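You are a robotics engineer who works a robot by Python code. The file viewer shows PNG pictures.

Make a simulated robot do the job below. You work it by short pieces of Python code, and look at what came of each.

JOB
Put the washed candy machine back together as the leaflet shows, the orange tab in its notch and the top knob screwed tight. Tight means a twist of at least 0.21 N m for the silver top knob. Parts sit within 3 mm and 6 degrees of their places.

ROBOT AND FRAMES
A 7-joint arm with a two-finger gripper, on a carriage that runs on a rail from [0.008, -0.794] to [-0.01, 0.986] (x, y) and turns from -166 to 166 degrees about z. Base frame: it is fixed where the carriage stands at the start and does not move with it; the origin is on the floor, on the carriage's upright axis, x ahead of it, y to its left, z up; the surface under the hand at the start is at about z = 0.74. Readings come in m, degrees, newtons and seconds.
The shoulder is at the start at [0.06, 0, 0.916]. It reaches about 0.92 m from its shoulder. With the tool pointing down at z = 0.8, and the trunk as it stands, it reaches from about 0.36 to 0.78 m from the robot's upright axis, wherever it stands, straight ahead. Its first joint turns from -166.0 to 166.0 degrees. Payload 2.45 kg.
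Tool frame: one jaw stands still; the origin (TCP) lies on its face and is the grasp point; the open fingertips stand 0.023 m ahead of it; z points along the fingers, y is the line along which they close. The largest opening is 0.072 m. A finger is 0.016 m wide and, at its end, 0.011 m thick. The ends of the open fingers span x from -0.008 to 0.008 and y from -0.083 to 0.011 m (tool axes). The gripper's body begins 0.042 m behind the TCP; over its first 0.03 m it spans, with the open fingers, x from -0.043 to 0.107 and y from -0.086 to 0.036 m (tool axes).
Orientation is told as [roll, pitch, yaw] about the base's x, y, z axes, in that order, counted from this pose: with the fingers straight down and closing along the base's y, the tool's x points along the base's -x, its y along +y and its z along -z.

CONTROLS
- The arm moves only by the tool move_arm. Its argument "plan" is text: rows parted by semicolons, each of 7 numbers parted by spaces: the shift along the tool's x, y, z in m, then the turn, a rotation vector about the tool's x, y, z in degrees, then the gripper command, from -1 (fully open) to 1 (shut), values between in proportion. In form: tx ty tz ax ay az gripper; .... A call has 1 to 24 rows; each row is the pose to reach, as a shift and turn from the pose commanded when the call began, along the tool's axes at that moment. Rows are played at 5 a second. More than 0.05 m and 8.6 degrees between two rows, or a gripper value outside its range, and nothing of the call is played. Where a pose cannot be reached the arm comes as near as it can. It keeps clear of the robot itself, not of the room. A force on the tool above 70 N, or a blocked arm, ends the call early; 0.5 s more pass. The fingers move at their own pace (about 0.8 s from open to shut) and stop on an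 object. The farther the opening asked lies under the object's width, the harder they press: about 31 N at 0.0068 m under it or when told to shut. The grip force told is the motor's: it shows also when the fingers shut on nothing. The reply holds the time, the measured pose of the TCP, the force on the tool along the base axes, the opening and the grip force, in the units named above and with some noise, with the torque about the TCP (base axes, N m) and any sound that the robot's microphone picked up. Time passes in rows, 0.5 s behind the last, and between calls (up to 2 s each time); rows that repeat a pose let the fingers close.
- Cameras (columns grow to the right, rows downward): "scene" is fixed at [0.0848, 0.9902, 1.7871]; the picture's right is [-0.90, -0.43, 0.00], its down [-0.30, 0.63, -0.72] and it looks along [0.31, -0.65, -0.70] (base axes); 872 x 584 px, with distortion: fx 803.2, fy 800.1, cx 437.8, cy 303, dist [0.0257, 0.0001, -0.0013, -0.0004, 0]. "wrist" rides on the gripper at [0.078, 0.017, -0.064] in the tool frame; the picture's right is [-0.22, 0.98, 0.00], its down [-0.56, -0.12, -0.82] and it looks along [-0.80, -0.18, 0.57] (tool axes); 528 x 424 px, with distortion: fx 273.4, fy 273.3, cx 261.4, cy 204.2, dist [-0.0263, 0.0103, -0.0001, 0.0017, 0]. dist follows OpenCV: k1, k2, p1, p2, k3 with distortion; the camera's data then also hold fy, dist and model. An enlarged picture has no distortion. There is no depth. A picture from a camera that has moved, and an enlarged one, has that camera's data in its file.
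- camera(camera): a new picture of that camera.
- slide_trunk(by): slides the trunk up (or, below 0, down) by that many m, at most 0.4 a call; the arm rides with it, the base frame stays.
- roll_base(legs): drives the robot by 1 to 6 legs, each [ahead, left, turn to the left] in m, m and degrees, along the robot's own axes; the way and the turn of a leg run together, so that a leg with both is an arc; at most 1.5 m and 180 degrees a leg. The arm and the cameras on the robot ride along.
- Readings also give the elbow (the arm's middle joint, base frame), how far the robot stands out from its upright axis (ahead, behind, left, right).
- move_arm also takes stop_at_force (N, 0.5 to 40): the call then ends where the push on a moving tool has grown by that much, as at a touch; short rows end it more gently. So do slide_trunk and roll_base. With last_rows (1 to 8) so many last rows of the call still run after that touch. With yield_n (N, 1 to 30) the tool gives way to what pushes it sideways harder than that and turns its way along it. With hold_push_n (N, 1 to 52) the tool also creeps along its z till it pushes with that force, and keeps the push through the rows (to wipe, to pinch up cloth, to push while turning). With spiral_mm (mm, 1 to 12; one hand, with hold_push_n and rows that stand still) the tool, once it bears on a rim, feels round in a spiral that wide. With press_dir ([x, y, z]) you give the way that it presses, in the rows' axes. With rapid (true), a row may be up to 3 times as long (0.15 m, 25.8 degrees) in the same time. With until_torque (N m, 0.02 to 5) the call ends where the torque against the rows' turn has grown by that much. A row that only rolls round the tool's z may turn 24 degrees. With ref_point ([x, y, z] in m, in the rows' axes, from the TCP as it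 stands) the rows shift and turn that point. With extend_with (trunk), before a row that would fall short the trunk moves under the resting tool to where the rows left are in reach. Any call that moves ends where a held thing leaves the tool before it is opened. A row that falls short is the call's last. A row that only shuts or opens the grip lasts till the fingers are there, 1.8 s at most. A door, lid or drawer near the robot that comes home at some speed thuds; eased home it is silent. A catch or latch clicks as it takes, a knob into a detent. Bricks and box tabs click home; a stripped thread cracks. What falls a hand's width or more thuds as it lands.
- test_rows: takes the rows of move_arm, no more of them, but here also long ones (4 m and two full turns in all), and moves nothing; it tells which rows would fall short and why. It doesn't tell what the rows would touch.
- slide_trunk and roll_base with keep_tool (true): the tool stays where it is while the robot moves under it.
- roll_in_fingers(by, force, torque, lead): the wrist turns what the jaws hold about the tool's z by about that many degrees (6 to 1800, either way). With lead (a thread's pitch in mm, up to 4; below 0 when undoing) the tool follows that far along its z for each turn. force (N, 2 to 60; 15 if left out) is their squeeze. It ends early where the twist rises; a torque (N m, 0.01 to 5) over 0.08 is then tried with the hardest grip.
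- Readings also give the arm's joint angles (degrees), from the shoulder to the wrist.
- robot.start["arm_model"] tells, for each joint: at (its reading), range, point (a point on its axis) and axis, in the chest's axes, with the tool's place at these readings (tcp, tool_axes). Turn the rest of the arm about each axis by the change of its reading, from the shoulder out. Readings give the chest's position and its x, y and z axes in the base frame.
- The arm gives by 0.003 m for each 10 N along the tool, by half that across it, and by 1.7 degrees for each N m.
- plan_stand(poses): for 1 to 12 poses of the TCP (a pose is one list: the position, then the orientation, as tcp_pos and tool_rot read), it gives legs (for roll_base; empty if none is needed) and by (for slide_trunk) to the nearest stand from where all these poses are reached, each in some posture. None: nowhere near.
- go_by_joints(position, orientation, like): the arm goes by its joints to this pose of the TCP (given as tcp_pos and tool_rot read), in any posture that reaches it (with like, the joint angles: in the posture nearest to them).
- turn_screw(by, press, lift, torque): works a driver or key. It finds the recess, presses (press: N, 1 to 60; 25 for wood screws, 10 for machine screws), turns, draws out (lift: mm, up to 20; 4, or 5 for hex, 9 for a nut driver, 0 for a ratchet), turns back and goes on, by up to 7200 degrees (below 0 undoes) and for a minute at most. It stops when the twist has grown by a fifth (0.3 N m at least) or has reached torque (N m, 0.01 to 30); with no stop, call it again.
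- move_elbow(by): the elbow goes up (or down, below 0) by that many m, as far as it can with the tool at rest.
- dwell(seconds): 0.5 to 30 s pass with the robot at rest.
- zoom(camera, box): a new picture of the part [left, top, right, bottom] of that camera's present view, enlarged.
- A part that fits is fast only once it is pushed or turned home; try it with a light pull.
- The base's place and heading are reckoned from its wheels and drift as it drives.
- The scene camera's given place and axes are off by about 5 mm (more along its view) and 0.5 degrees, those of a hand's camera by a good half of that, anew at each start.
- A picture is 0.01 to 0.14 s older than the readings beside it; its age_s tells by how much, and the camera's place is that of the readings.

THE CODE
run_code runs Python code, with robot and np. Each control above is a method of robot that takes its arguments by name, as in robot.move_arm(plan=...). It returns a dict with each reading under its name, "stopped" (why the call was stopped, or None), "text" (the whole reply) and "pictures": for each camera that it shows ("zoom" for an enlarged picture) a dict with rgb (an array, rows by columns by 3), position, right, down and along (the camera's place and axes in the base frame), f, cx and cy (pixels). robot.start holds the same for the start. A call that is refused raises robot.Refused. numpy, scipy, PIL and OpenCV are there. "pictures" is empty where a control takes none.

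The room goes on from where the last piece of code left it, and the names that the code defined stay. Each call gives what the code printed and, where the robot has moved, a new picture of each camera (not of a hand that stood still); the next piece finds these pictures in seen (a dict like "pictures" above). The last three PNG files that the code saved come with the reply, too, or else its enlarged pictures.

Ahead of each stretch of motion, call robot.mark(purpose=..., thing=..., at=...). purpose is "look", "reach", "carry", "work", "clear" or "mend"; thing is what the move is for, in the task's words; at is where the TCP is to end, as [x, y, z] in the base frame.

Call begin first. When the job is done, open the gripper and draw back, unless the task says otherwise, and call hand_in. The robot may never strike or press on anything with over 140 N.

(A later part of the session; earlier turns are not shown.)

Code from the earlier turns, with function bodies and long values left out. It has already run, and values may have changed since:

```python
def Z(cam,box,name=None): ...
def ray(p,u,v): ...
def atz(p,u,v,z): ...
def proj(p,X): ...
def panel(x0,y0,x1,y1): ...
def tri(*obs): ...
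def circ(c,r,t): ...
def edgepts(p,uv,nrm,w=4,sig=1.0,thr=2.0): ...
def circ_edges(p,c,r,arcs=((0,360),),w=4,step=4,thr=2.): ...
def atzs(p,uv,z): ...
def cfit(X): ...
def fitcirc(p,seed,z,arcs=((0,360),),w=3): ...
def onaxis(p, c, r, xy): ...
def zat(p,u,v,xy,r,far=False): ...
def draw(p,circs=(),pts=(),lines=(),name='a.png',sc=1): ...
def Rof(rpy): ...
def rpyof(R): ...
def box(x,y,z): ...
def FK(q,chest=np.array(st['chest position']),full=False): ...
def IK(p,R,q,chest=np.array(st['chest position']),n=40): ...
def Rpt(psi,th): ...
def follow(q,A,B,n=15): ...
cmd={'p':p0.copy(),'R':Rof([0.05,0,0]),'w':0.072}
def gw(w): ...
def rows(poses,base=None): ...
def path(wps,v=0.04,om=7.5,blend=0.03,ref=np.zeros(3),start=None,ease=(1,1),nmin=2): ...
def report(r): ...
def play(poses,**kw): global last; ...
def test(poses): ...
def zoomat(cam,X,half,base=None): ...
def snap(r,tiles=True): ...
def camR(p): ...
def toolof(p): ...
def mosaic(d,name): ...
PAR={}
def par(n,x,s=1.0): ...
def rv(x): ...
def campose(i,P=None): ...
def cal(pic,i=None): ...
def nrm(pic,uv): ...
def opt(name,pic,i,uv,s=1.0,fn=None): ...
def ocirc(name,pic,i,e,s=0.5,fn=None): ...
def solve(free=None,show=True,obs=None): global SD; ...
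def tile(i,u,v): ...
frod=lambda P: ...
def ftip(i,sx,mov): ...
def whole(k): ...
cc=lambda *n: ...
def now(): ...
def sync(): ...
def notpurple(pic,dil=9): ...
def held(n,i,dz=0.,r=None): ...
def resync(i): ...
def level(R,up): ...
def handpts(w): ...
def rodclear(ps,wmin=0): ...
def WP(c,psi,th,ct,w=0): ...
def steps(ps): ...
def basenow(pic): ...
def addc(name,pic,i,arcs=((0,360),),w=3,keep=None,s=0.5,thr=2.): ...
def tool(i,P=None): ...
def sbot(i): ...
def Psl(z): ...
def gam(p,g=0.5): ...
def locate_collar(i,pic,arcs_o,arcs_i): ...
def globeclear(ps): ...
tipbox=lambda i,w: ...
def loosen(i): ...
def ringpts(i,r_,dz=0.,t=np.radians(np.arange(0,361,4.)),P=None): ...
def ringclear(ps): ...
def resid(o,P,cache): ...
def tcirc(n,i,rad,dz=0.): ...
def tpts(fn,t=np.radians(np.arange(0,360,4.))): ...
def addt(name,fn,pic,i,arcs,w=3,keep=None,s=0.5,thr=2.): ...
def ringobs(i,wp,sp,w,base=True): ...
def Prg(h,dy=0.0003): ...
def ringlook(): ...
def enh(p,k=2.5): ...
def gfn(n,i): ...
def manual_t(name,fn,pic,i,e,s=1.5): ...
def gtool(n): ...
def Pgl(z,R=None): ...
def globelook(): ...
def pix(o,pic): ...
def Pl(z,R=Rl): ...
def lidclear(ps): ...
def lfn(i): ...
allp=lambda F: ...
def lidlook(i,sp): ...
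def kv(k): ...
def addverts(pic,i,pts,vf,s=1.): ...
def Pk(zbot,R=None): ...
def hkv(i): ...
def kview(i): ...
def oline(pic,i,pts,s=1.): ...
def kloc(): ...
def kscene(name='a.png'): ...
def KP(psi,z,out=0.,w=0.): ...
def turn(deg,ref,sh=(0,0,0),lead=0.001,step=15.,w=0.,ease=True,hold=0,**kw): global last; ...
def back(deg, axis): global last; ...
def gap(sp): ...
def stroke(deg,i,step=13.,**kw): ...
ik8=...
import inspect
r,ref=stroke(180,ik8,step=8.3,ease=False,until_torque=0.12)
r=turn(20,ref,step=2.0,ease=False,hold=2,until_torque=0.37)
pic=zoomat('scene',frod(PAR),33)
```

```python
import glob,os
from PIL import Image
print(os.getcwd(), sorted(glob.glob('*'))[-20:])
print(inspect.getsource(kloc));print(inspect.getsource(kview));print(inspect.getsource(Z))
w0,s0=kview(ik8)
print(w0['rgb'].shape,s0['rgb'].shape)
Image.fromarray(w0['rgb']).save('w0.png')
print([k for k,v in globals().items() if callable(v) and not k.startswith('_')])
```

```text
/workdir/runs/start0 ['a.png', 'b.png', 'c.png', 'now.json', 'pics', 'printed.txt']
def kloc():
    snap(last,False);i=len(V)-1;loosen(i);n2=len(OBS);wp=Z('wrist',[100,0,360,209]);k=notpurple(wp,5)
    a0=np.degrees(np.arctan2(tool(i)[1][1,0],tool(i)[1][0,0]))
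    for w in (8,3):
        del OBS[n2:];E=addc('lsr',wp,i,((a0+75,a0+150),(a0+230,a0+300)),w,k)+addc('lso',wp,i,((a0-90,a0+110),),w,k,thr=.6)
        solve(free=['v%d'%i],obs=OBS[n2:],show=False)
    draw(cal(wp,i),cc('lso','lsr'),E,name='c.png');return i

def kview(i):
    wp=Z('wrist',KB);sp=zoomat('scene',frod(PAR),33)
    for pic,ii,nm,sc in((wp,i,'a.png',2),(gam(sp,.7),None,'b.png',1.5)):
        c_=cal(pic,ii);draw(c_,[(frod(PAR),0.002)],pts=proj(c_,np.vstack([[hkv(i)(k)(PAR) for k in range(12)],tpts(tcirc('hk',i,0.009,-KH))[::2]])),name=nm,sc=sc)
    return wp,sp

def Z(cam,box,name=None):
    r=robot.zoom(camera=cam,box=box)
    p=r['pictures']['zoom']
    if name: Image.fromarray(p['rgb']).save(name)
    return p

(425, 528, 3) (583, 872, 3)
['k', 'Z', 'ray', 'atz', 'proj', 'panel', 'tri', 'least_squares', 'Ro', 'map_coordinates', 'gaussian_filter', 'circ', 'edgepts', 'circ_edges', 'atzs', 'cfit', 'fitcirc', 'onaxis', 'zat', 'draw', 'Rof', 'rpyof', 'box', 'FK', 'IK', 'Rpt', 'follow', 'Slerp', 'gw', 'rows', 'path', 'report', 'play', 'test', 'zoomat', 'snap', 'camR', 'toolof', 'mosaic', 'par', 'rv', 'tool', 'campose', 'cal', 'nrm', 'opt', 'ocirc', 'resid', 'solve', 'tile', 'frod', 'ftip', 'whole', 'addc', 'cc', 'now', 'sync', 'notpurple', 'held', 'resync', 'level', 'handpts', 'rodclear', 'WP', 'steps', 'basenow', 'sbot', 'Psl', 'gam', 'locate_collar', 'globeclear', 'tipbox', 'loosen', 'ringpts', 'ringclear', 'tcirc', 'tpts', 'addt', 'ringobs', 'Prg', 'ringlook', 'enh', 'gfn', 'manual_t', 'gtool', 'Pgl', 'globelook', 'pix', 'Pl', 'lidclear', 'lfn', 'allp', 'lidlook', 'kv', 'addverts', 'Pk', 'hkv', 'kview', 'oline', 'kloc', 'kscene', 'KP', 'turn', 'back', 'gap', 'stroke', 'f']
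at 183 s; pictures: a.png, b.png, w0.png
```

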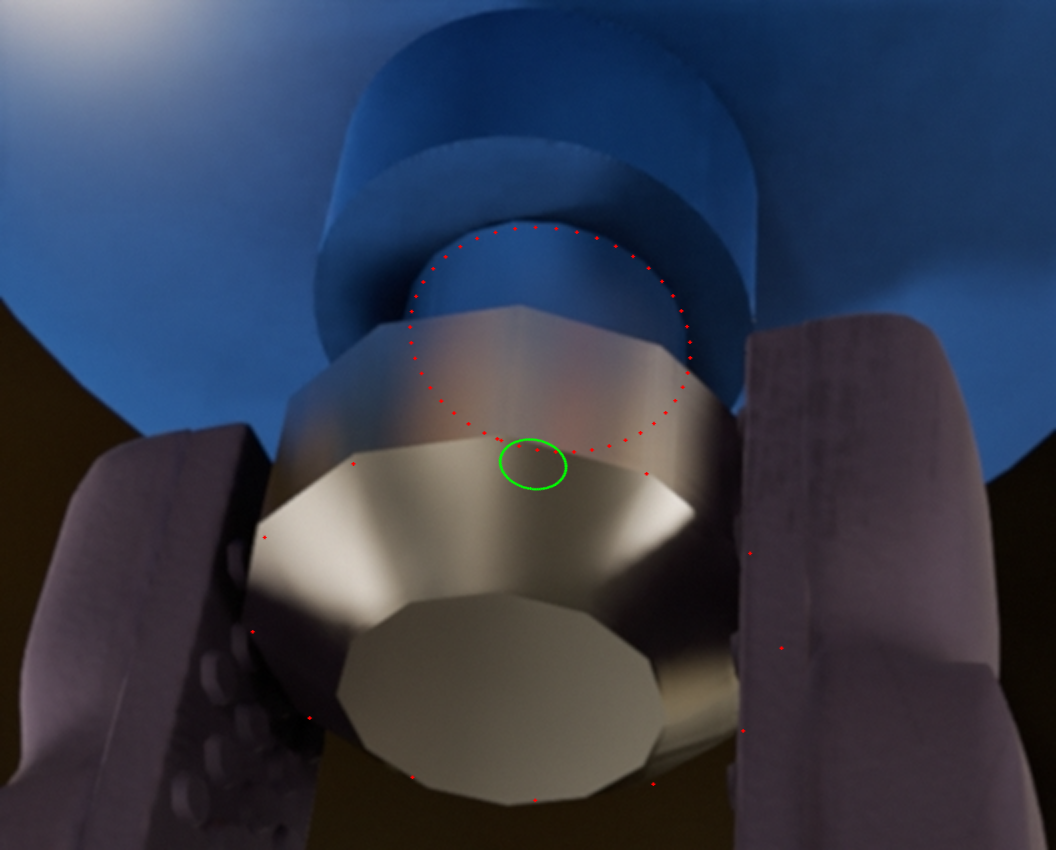

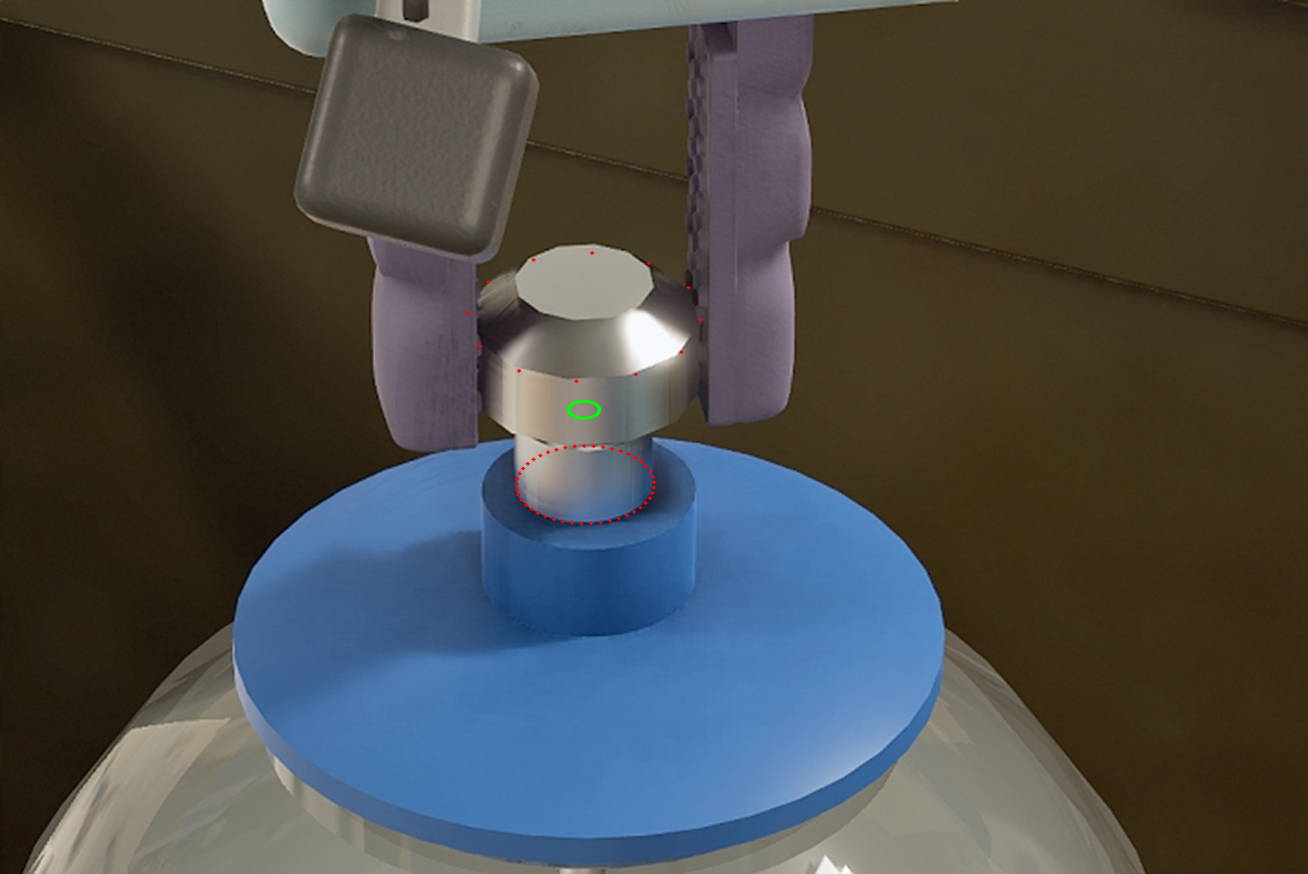

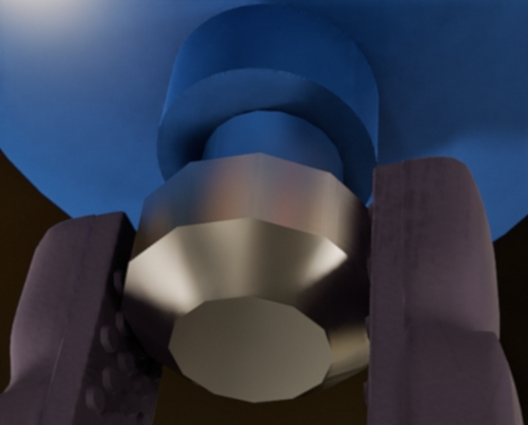

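```python
r=turn(18,ref,step=2.0,ease=False,hold=2,until_torque=0.16)
print(r['text'])
p3=Z('scene',[375,180,525,290]);p4=Z('wrist',[160,90,300,202])
```

```text
t 184.1 stop stopped in row 3: the torque grew by the amount asked; the commanded pose is now the measured one | tcp [0.5842, -0.0909, 1.0462] [-0.1, -0.1, -60.5] | F [-0.4, -0.6, 0.3] T [-0.05, -0.02, -0.13] | w 0.0284 31.1 | q [7.1, 25.4, -4.3, 78.6, -25.3, 90.9, 22.2]
    {"joints allow a turn about the tool's z of": [240.0, -210.0], 'stopped in row 3': 'the torque grew by the amount asked; the commanded pose is now the measured one'}
turned 3.4001149317658332
   F tool [-0.3 -0.6 -0.3] twist -0.135 meas-cmd [ 2.  -0.7  0.2]
time: 184.1
tcp_pos: [0.5842, -0.0909, 1.0462]
tool_rot: [-0.1, -0.1, -60.5]
wrist_force: [-0.4, -0.6, 0.3]
wrist_torque: [-0.05, -0.02, -0.13]
width: 0.0284
gripper_force: 31.1
joint angles: [7.1, 25.4, -4.3, 78.6, -25.3, 90.9, 22.2]
elbow: [0.2688, -0.0288, 1.2676]
joints allow a turn about the tool's z of: [240.0, -210.0]
trunk travel left (down, up): [-0.4, 0.19]
robot x, y, heading: [0.0003, 0.0017, -0.1]
stands out: [0.648, 0.228, 1.198, 1.005]
chest position: [-0.0004, -0.0012, 0.9164]
chest axes: [[1.0, 0.0, 0.0], [0.0, 1.0, 0.0], [0.0, 0.0, 1.0]]
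stopped in row 3: the torque grew by the amount asked; the commanded pose is now the measured one
at 184 s; pictures: scene, wrist, 535_zoom.png, 536_zoom.png
```

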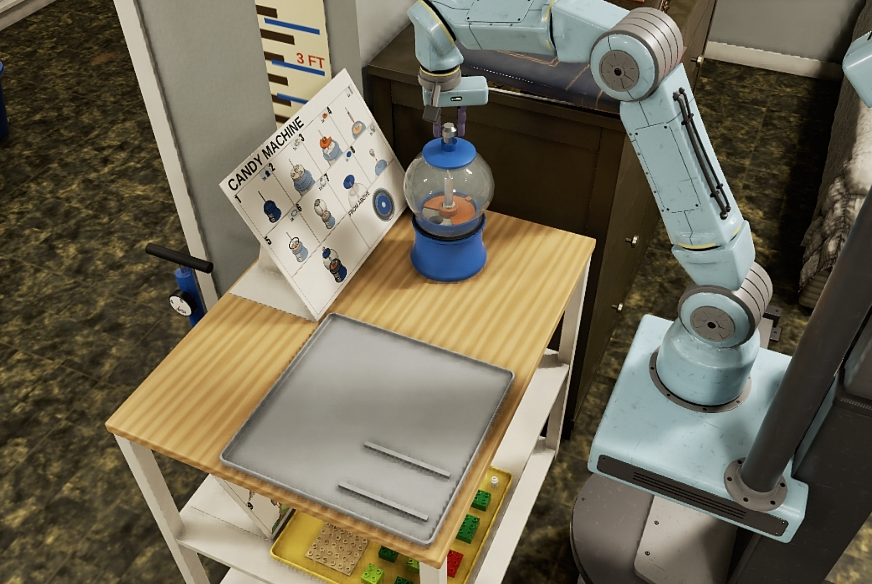

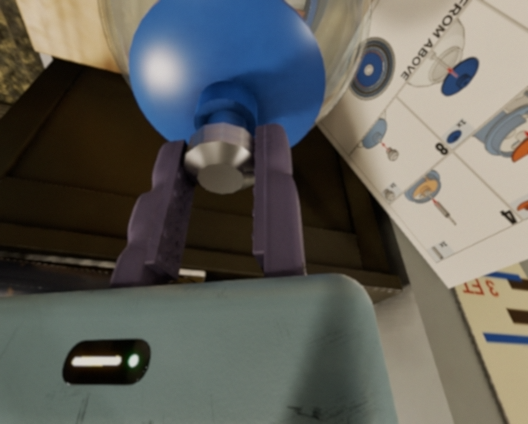

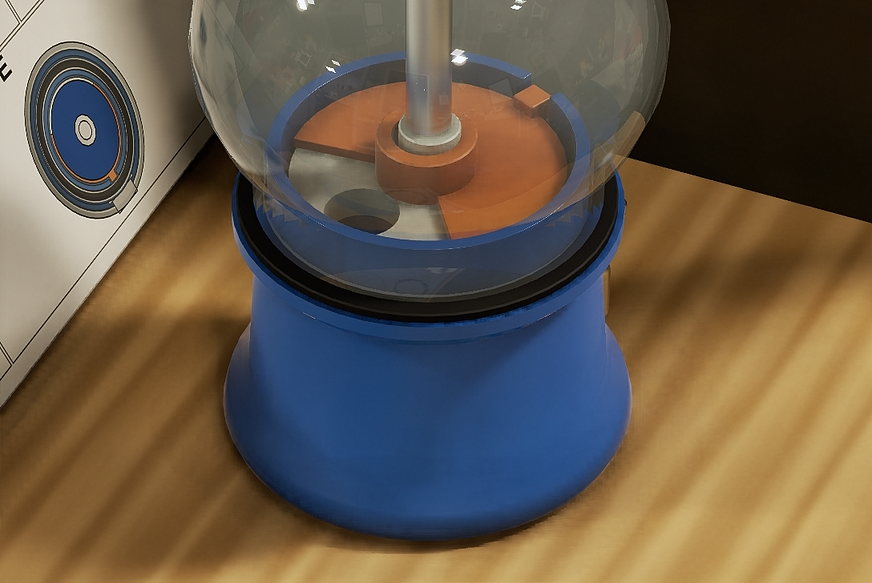

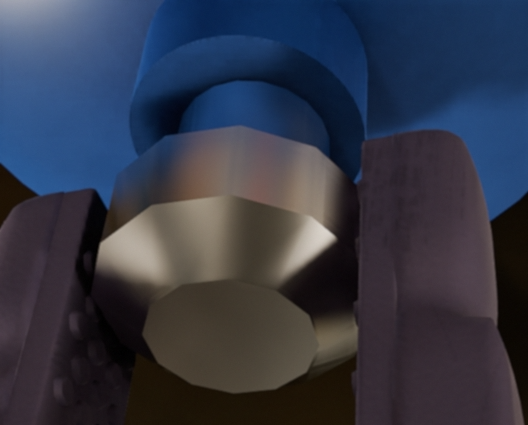

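```python
r=turn(9,ref,step=1.5,ease=False,hold=0,until_torque=0.52)
print(r['text'])
p5=Z('scene',[375,180,525,290]);p6=Z('wrist',[160,90,300,202])
```

```text
t 186.6 stop None | tcp [0.5838, -0.0933, 1.0451] [-0.2, 0.1, -68.4] | F [0.8, -0.8, 0.1] T [0.04, 0.01, 0.45] | w 0.0284 31.4 | q [6.2, 25.6, -6.0, 78.2, -24.5, 91.2, 29.2]
    {"joints allow a turn about the tool's z of": [230.0, -220.0]}
   F tool [-1.   0.5 -0.1] twist 0.435 meas-cmd [ 0.6 -1.  -0.8]
time: 186.6
tcp_pos: [0.5838, -0.0933, 1.0451]
tool_rot: [-0.2, 0.1, -68.4]
wrist_force: [0.8, -0.8, 0.1]
wrist_torque: [0.04, 0.01, 0.45]
width: 0.0284
gripper_force: 31.4
joint angles: [6.2, 25.6, -6.0, 78.2, -24.5, 91.2, 29.2]
elbow: [0.2688, -0.0272, 1.2639]
joints allow a turn about the tool's z of: [230.0, -220.0]
trunk travel left (down, up): [-0.4, 0.19]
robot x, y, heading: [0.0003, 0.0017, -0.1]
stands out: [0.649, 0.228, 1.198, 1.005]
chest position: [-0.0004, -0.0012, 0.9164]
chest axes: [[1.0, 0.0, 0.0], [0.0, 1.0, 0.0], [0.0, 0.0, 1.0]]
at 187 s; pictures: scene, wrist, 539_zoom.png, 540_zoom.png
```

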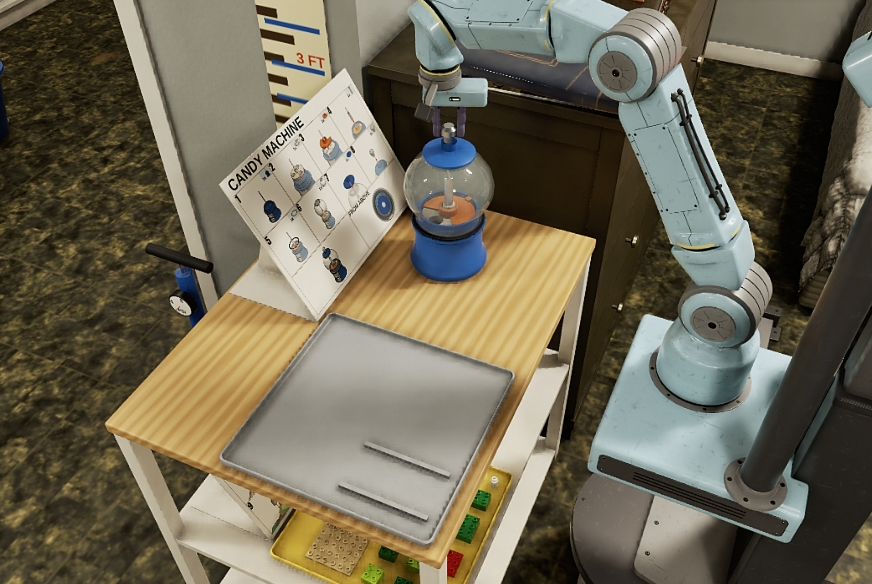

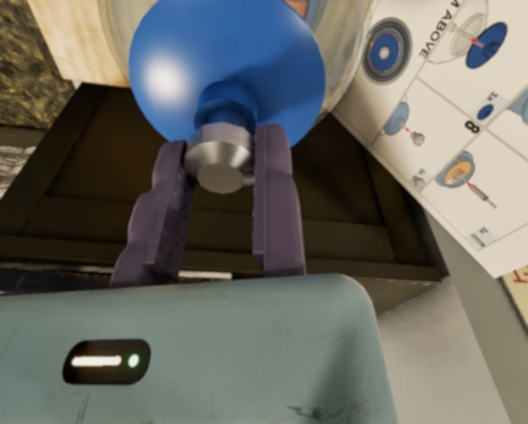

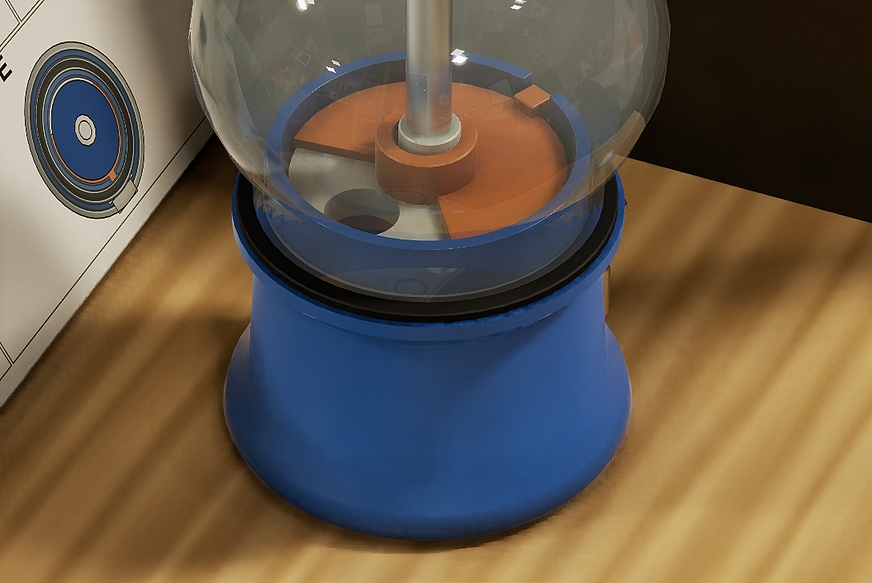

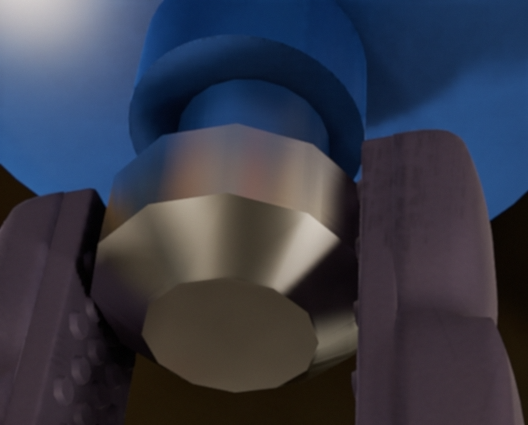

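```python
p0=cmd['p'].copy();R0=cmd['R'].copy();oy=R0@np.array([0,0.0035,0]);up=np.array([0,0,1.]);bk=np.array([-1.,0.15,0])
ps=[(p0,R0,0.040),(p0+oy,R0,0.044),(p0+oy+0.008*up,R0,0.05),(p0+oy+0.024*up,R0,0.058),(p0+oy+0.046*up+0.004*bk,R0,0.066),
    (p0+oy+0.066*up+0.018*bk,R0,0.072),(p0+oy+0.082*up+0.040*bk,R0,0.072),(p0+oy+0.093*up+0.064*bk,R0,0.072),(p0+oy+0.099*up+0.085*bk,R0,0.072),(p0+oy+0.10*up+0.097*bk,R0,0.072),(p0+oy+0.10*up+0.10*bk,R0,0.072)]
print(test(ps))
```

```text
every row is in reach
None
at 187 s; pictures: scene, wrist
```

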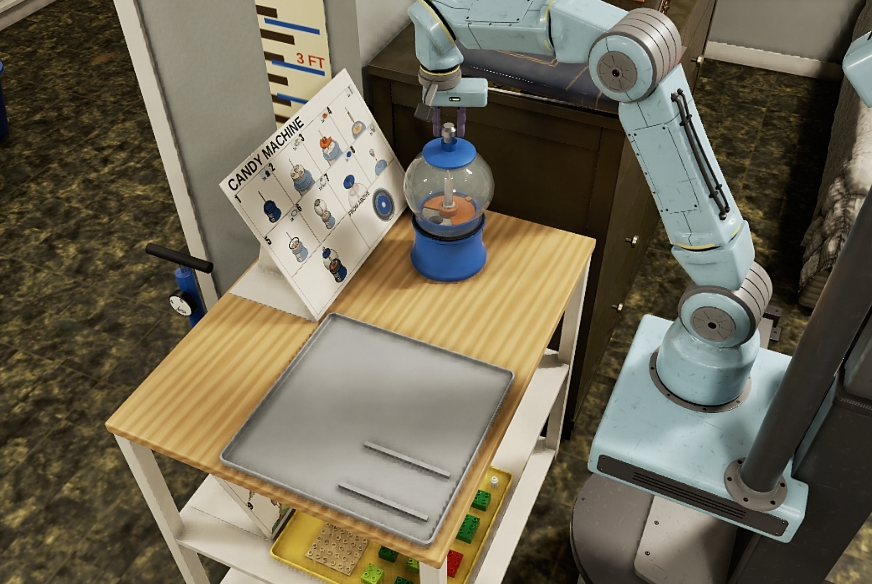

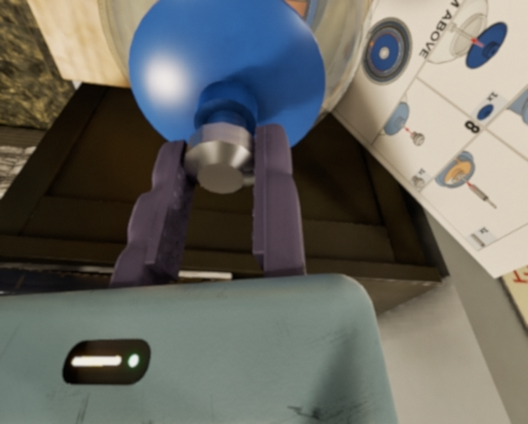

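```python
robot.mark(purpose='clear',thing='silver top knob',at=[float(x) for x in ps[-1][0]])
r=play(ps);print(r['text'])
pa=Z('scene',[340,110,560,290]);pb=zoomat('scene',frod(PAR),33);print(gap(pb));pc=Z('scene',[210,60,420,325])
```

```text
t 189.4 stop None | tcp [0.4879, -0.0773, 1.1456] [-0.1, -0.1, -69.4] | F [0.1, 0.1, -0.4] T [0.02, -0.03, 0.0] | w 0.0719 0.1 | q [4.5, 10.3, -7.0, 83.6, -31.6, 104.3, 25.1]
    {"joints allow a turn about the tool's z of": [150.0, -200.0]}
    meas-cmd mm [ 1.44 -1.21 -0.33] deg [ -0.15  -0.03 -69.4 ]
time: 189.4
tcp_pos: [0.4879, -0.0773, 1.1456]
tool_rot: [-0.1, -0.1, -69.4]
wrist_force: [0.1, 0.1, -0.4]
wrist_torque: [0.02, -0.03, 0.0]
width: 0.0719
gripper_force: 0.1
joint angles: [4.5, 10.3, -7.0, 83.6, -31.6, 104.3, 25.1]
elbow: [0.1676, -0.0108, 1.3074]
joints allow a turn about the tool's z of: [150.0, -200.0]
trunk travel left (down, up): [-0.4, 0.19]
robot x, y, heading: [0.0003, 0.0017, -0.1]
stands out: [0.553, 0.228, 1.198, 1.005]
chest position: [-0.0004, -0.0012, 0.9164]
chest axes: [[1.0, 0.0, 0.0], [0.0, 1.0, 0.0], [0.0, 0.0, 1.0]]
0.45
at 189 s; pictures: scene, wrist, 545_zoom.png, 546_zoom.png, 547_zoom.png
```

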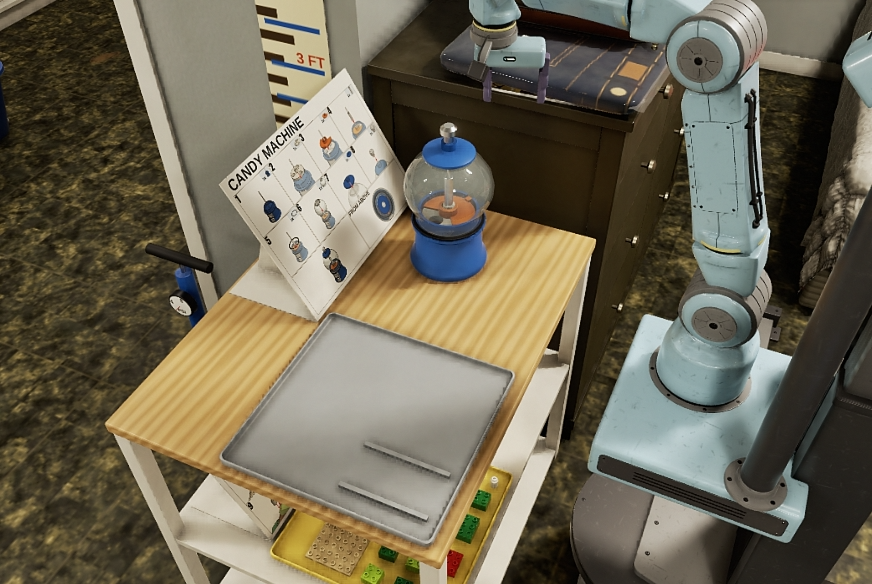

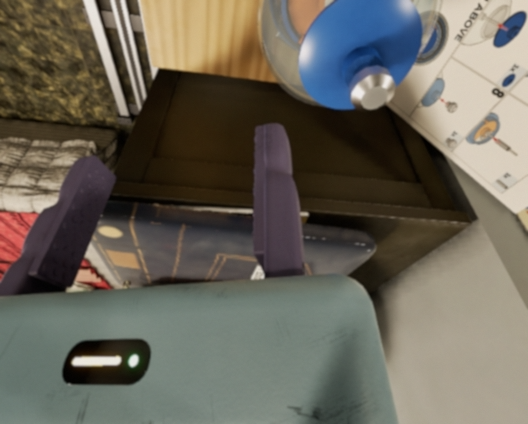

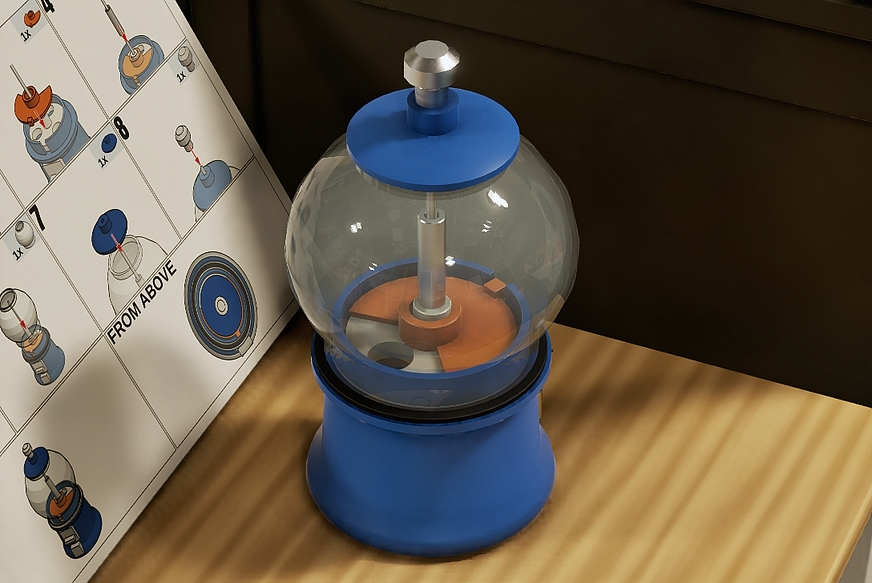

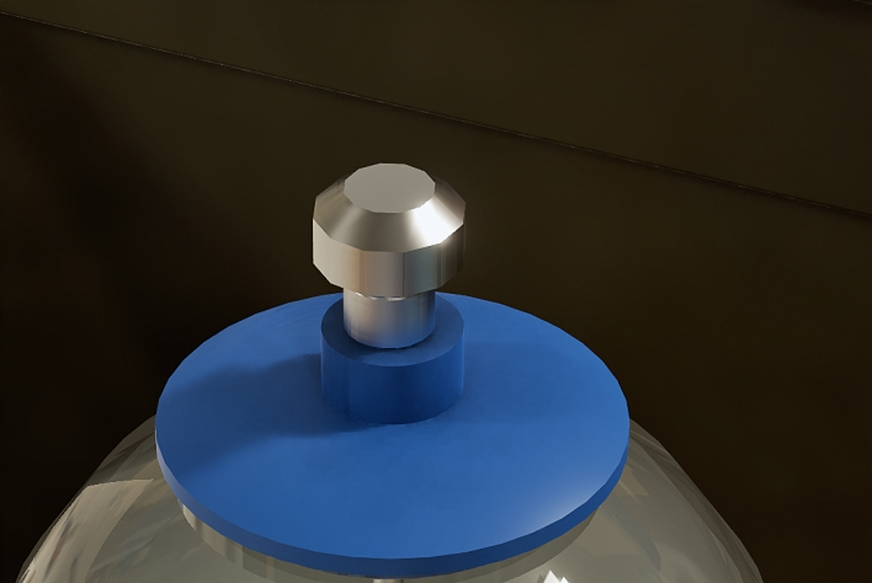

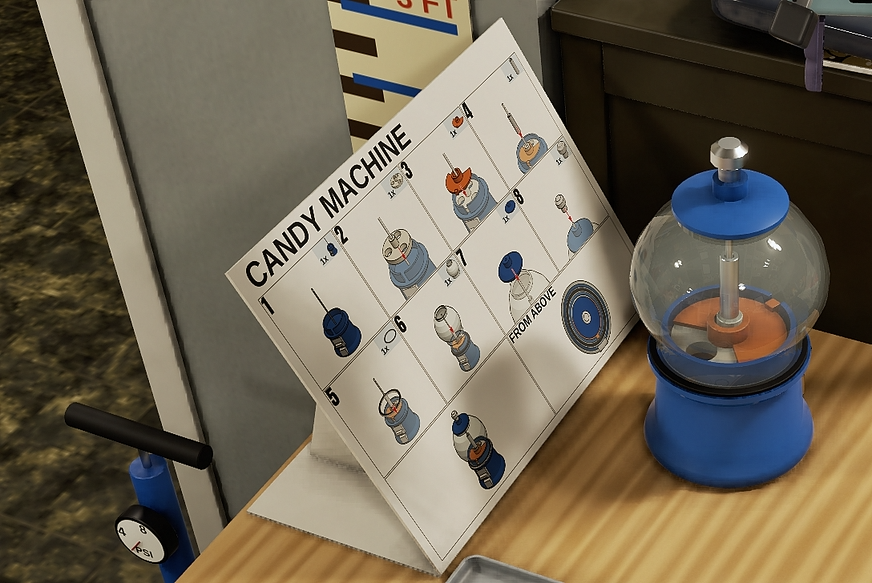

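```python
s0=robot.start['pictures']['scene']['rgb'];s1=seen['scene']['rgb']
d=np.abs(s0.astype(int)-s1.astype(int)).max(2)
Image.fromarray(np.vstack([s0,np.repeat(np.clip(d*3,0,255).astype(np.uint8)[...,None],3,2)])).save('a.png')
```

```text
at 189 s; pictures: a.png
```

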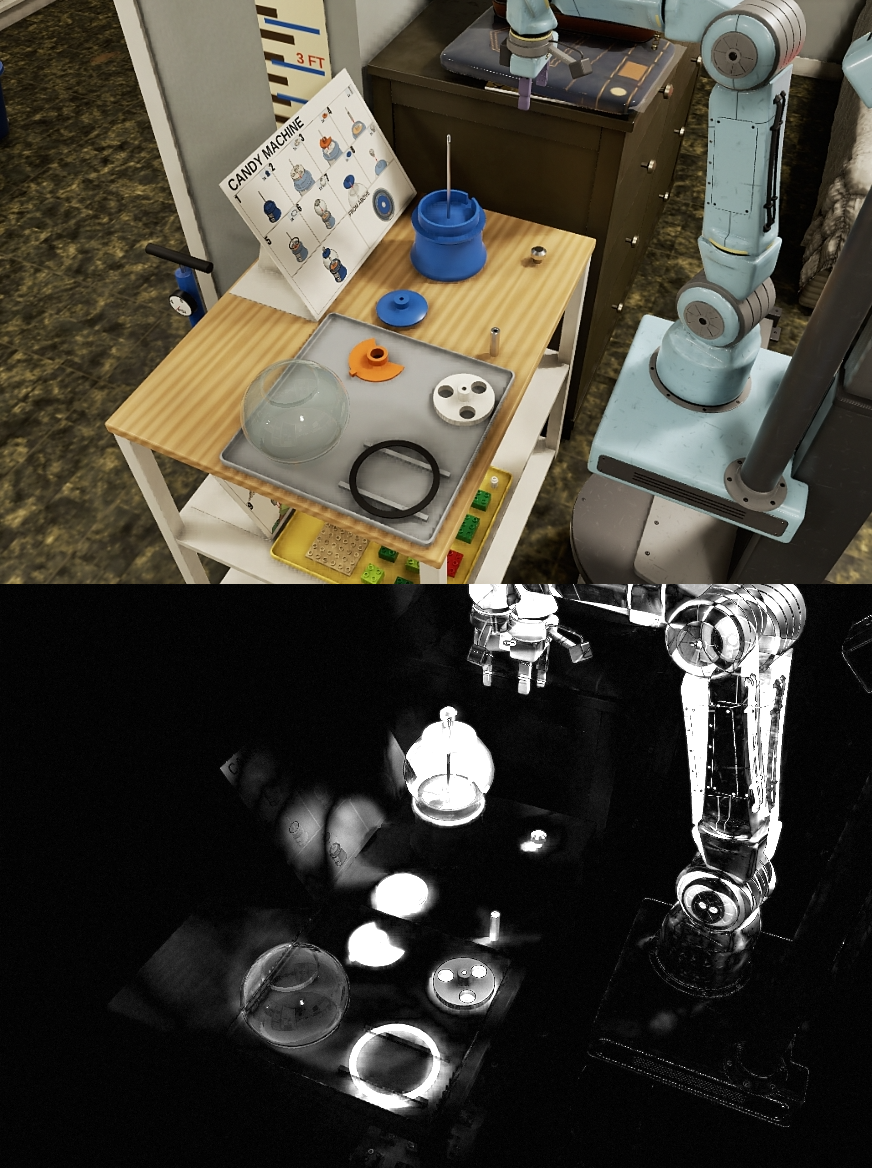

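Request:
hand_in()

```text
Handed in.
```

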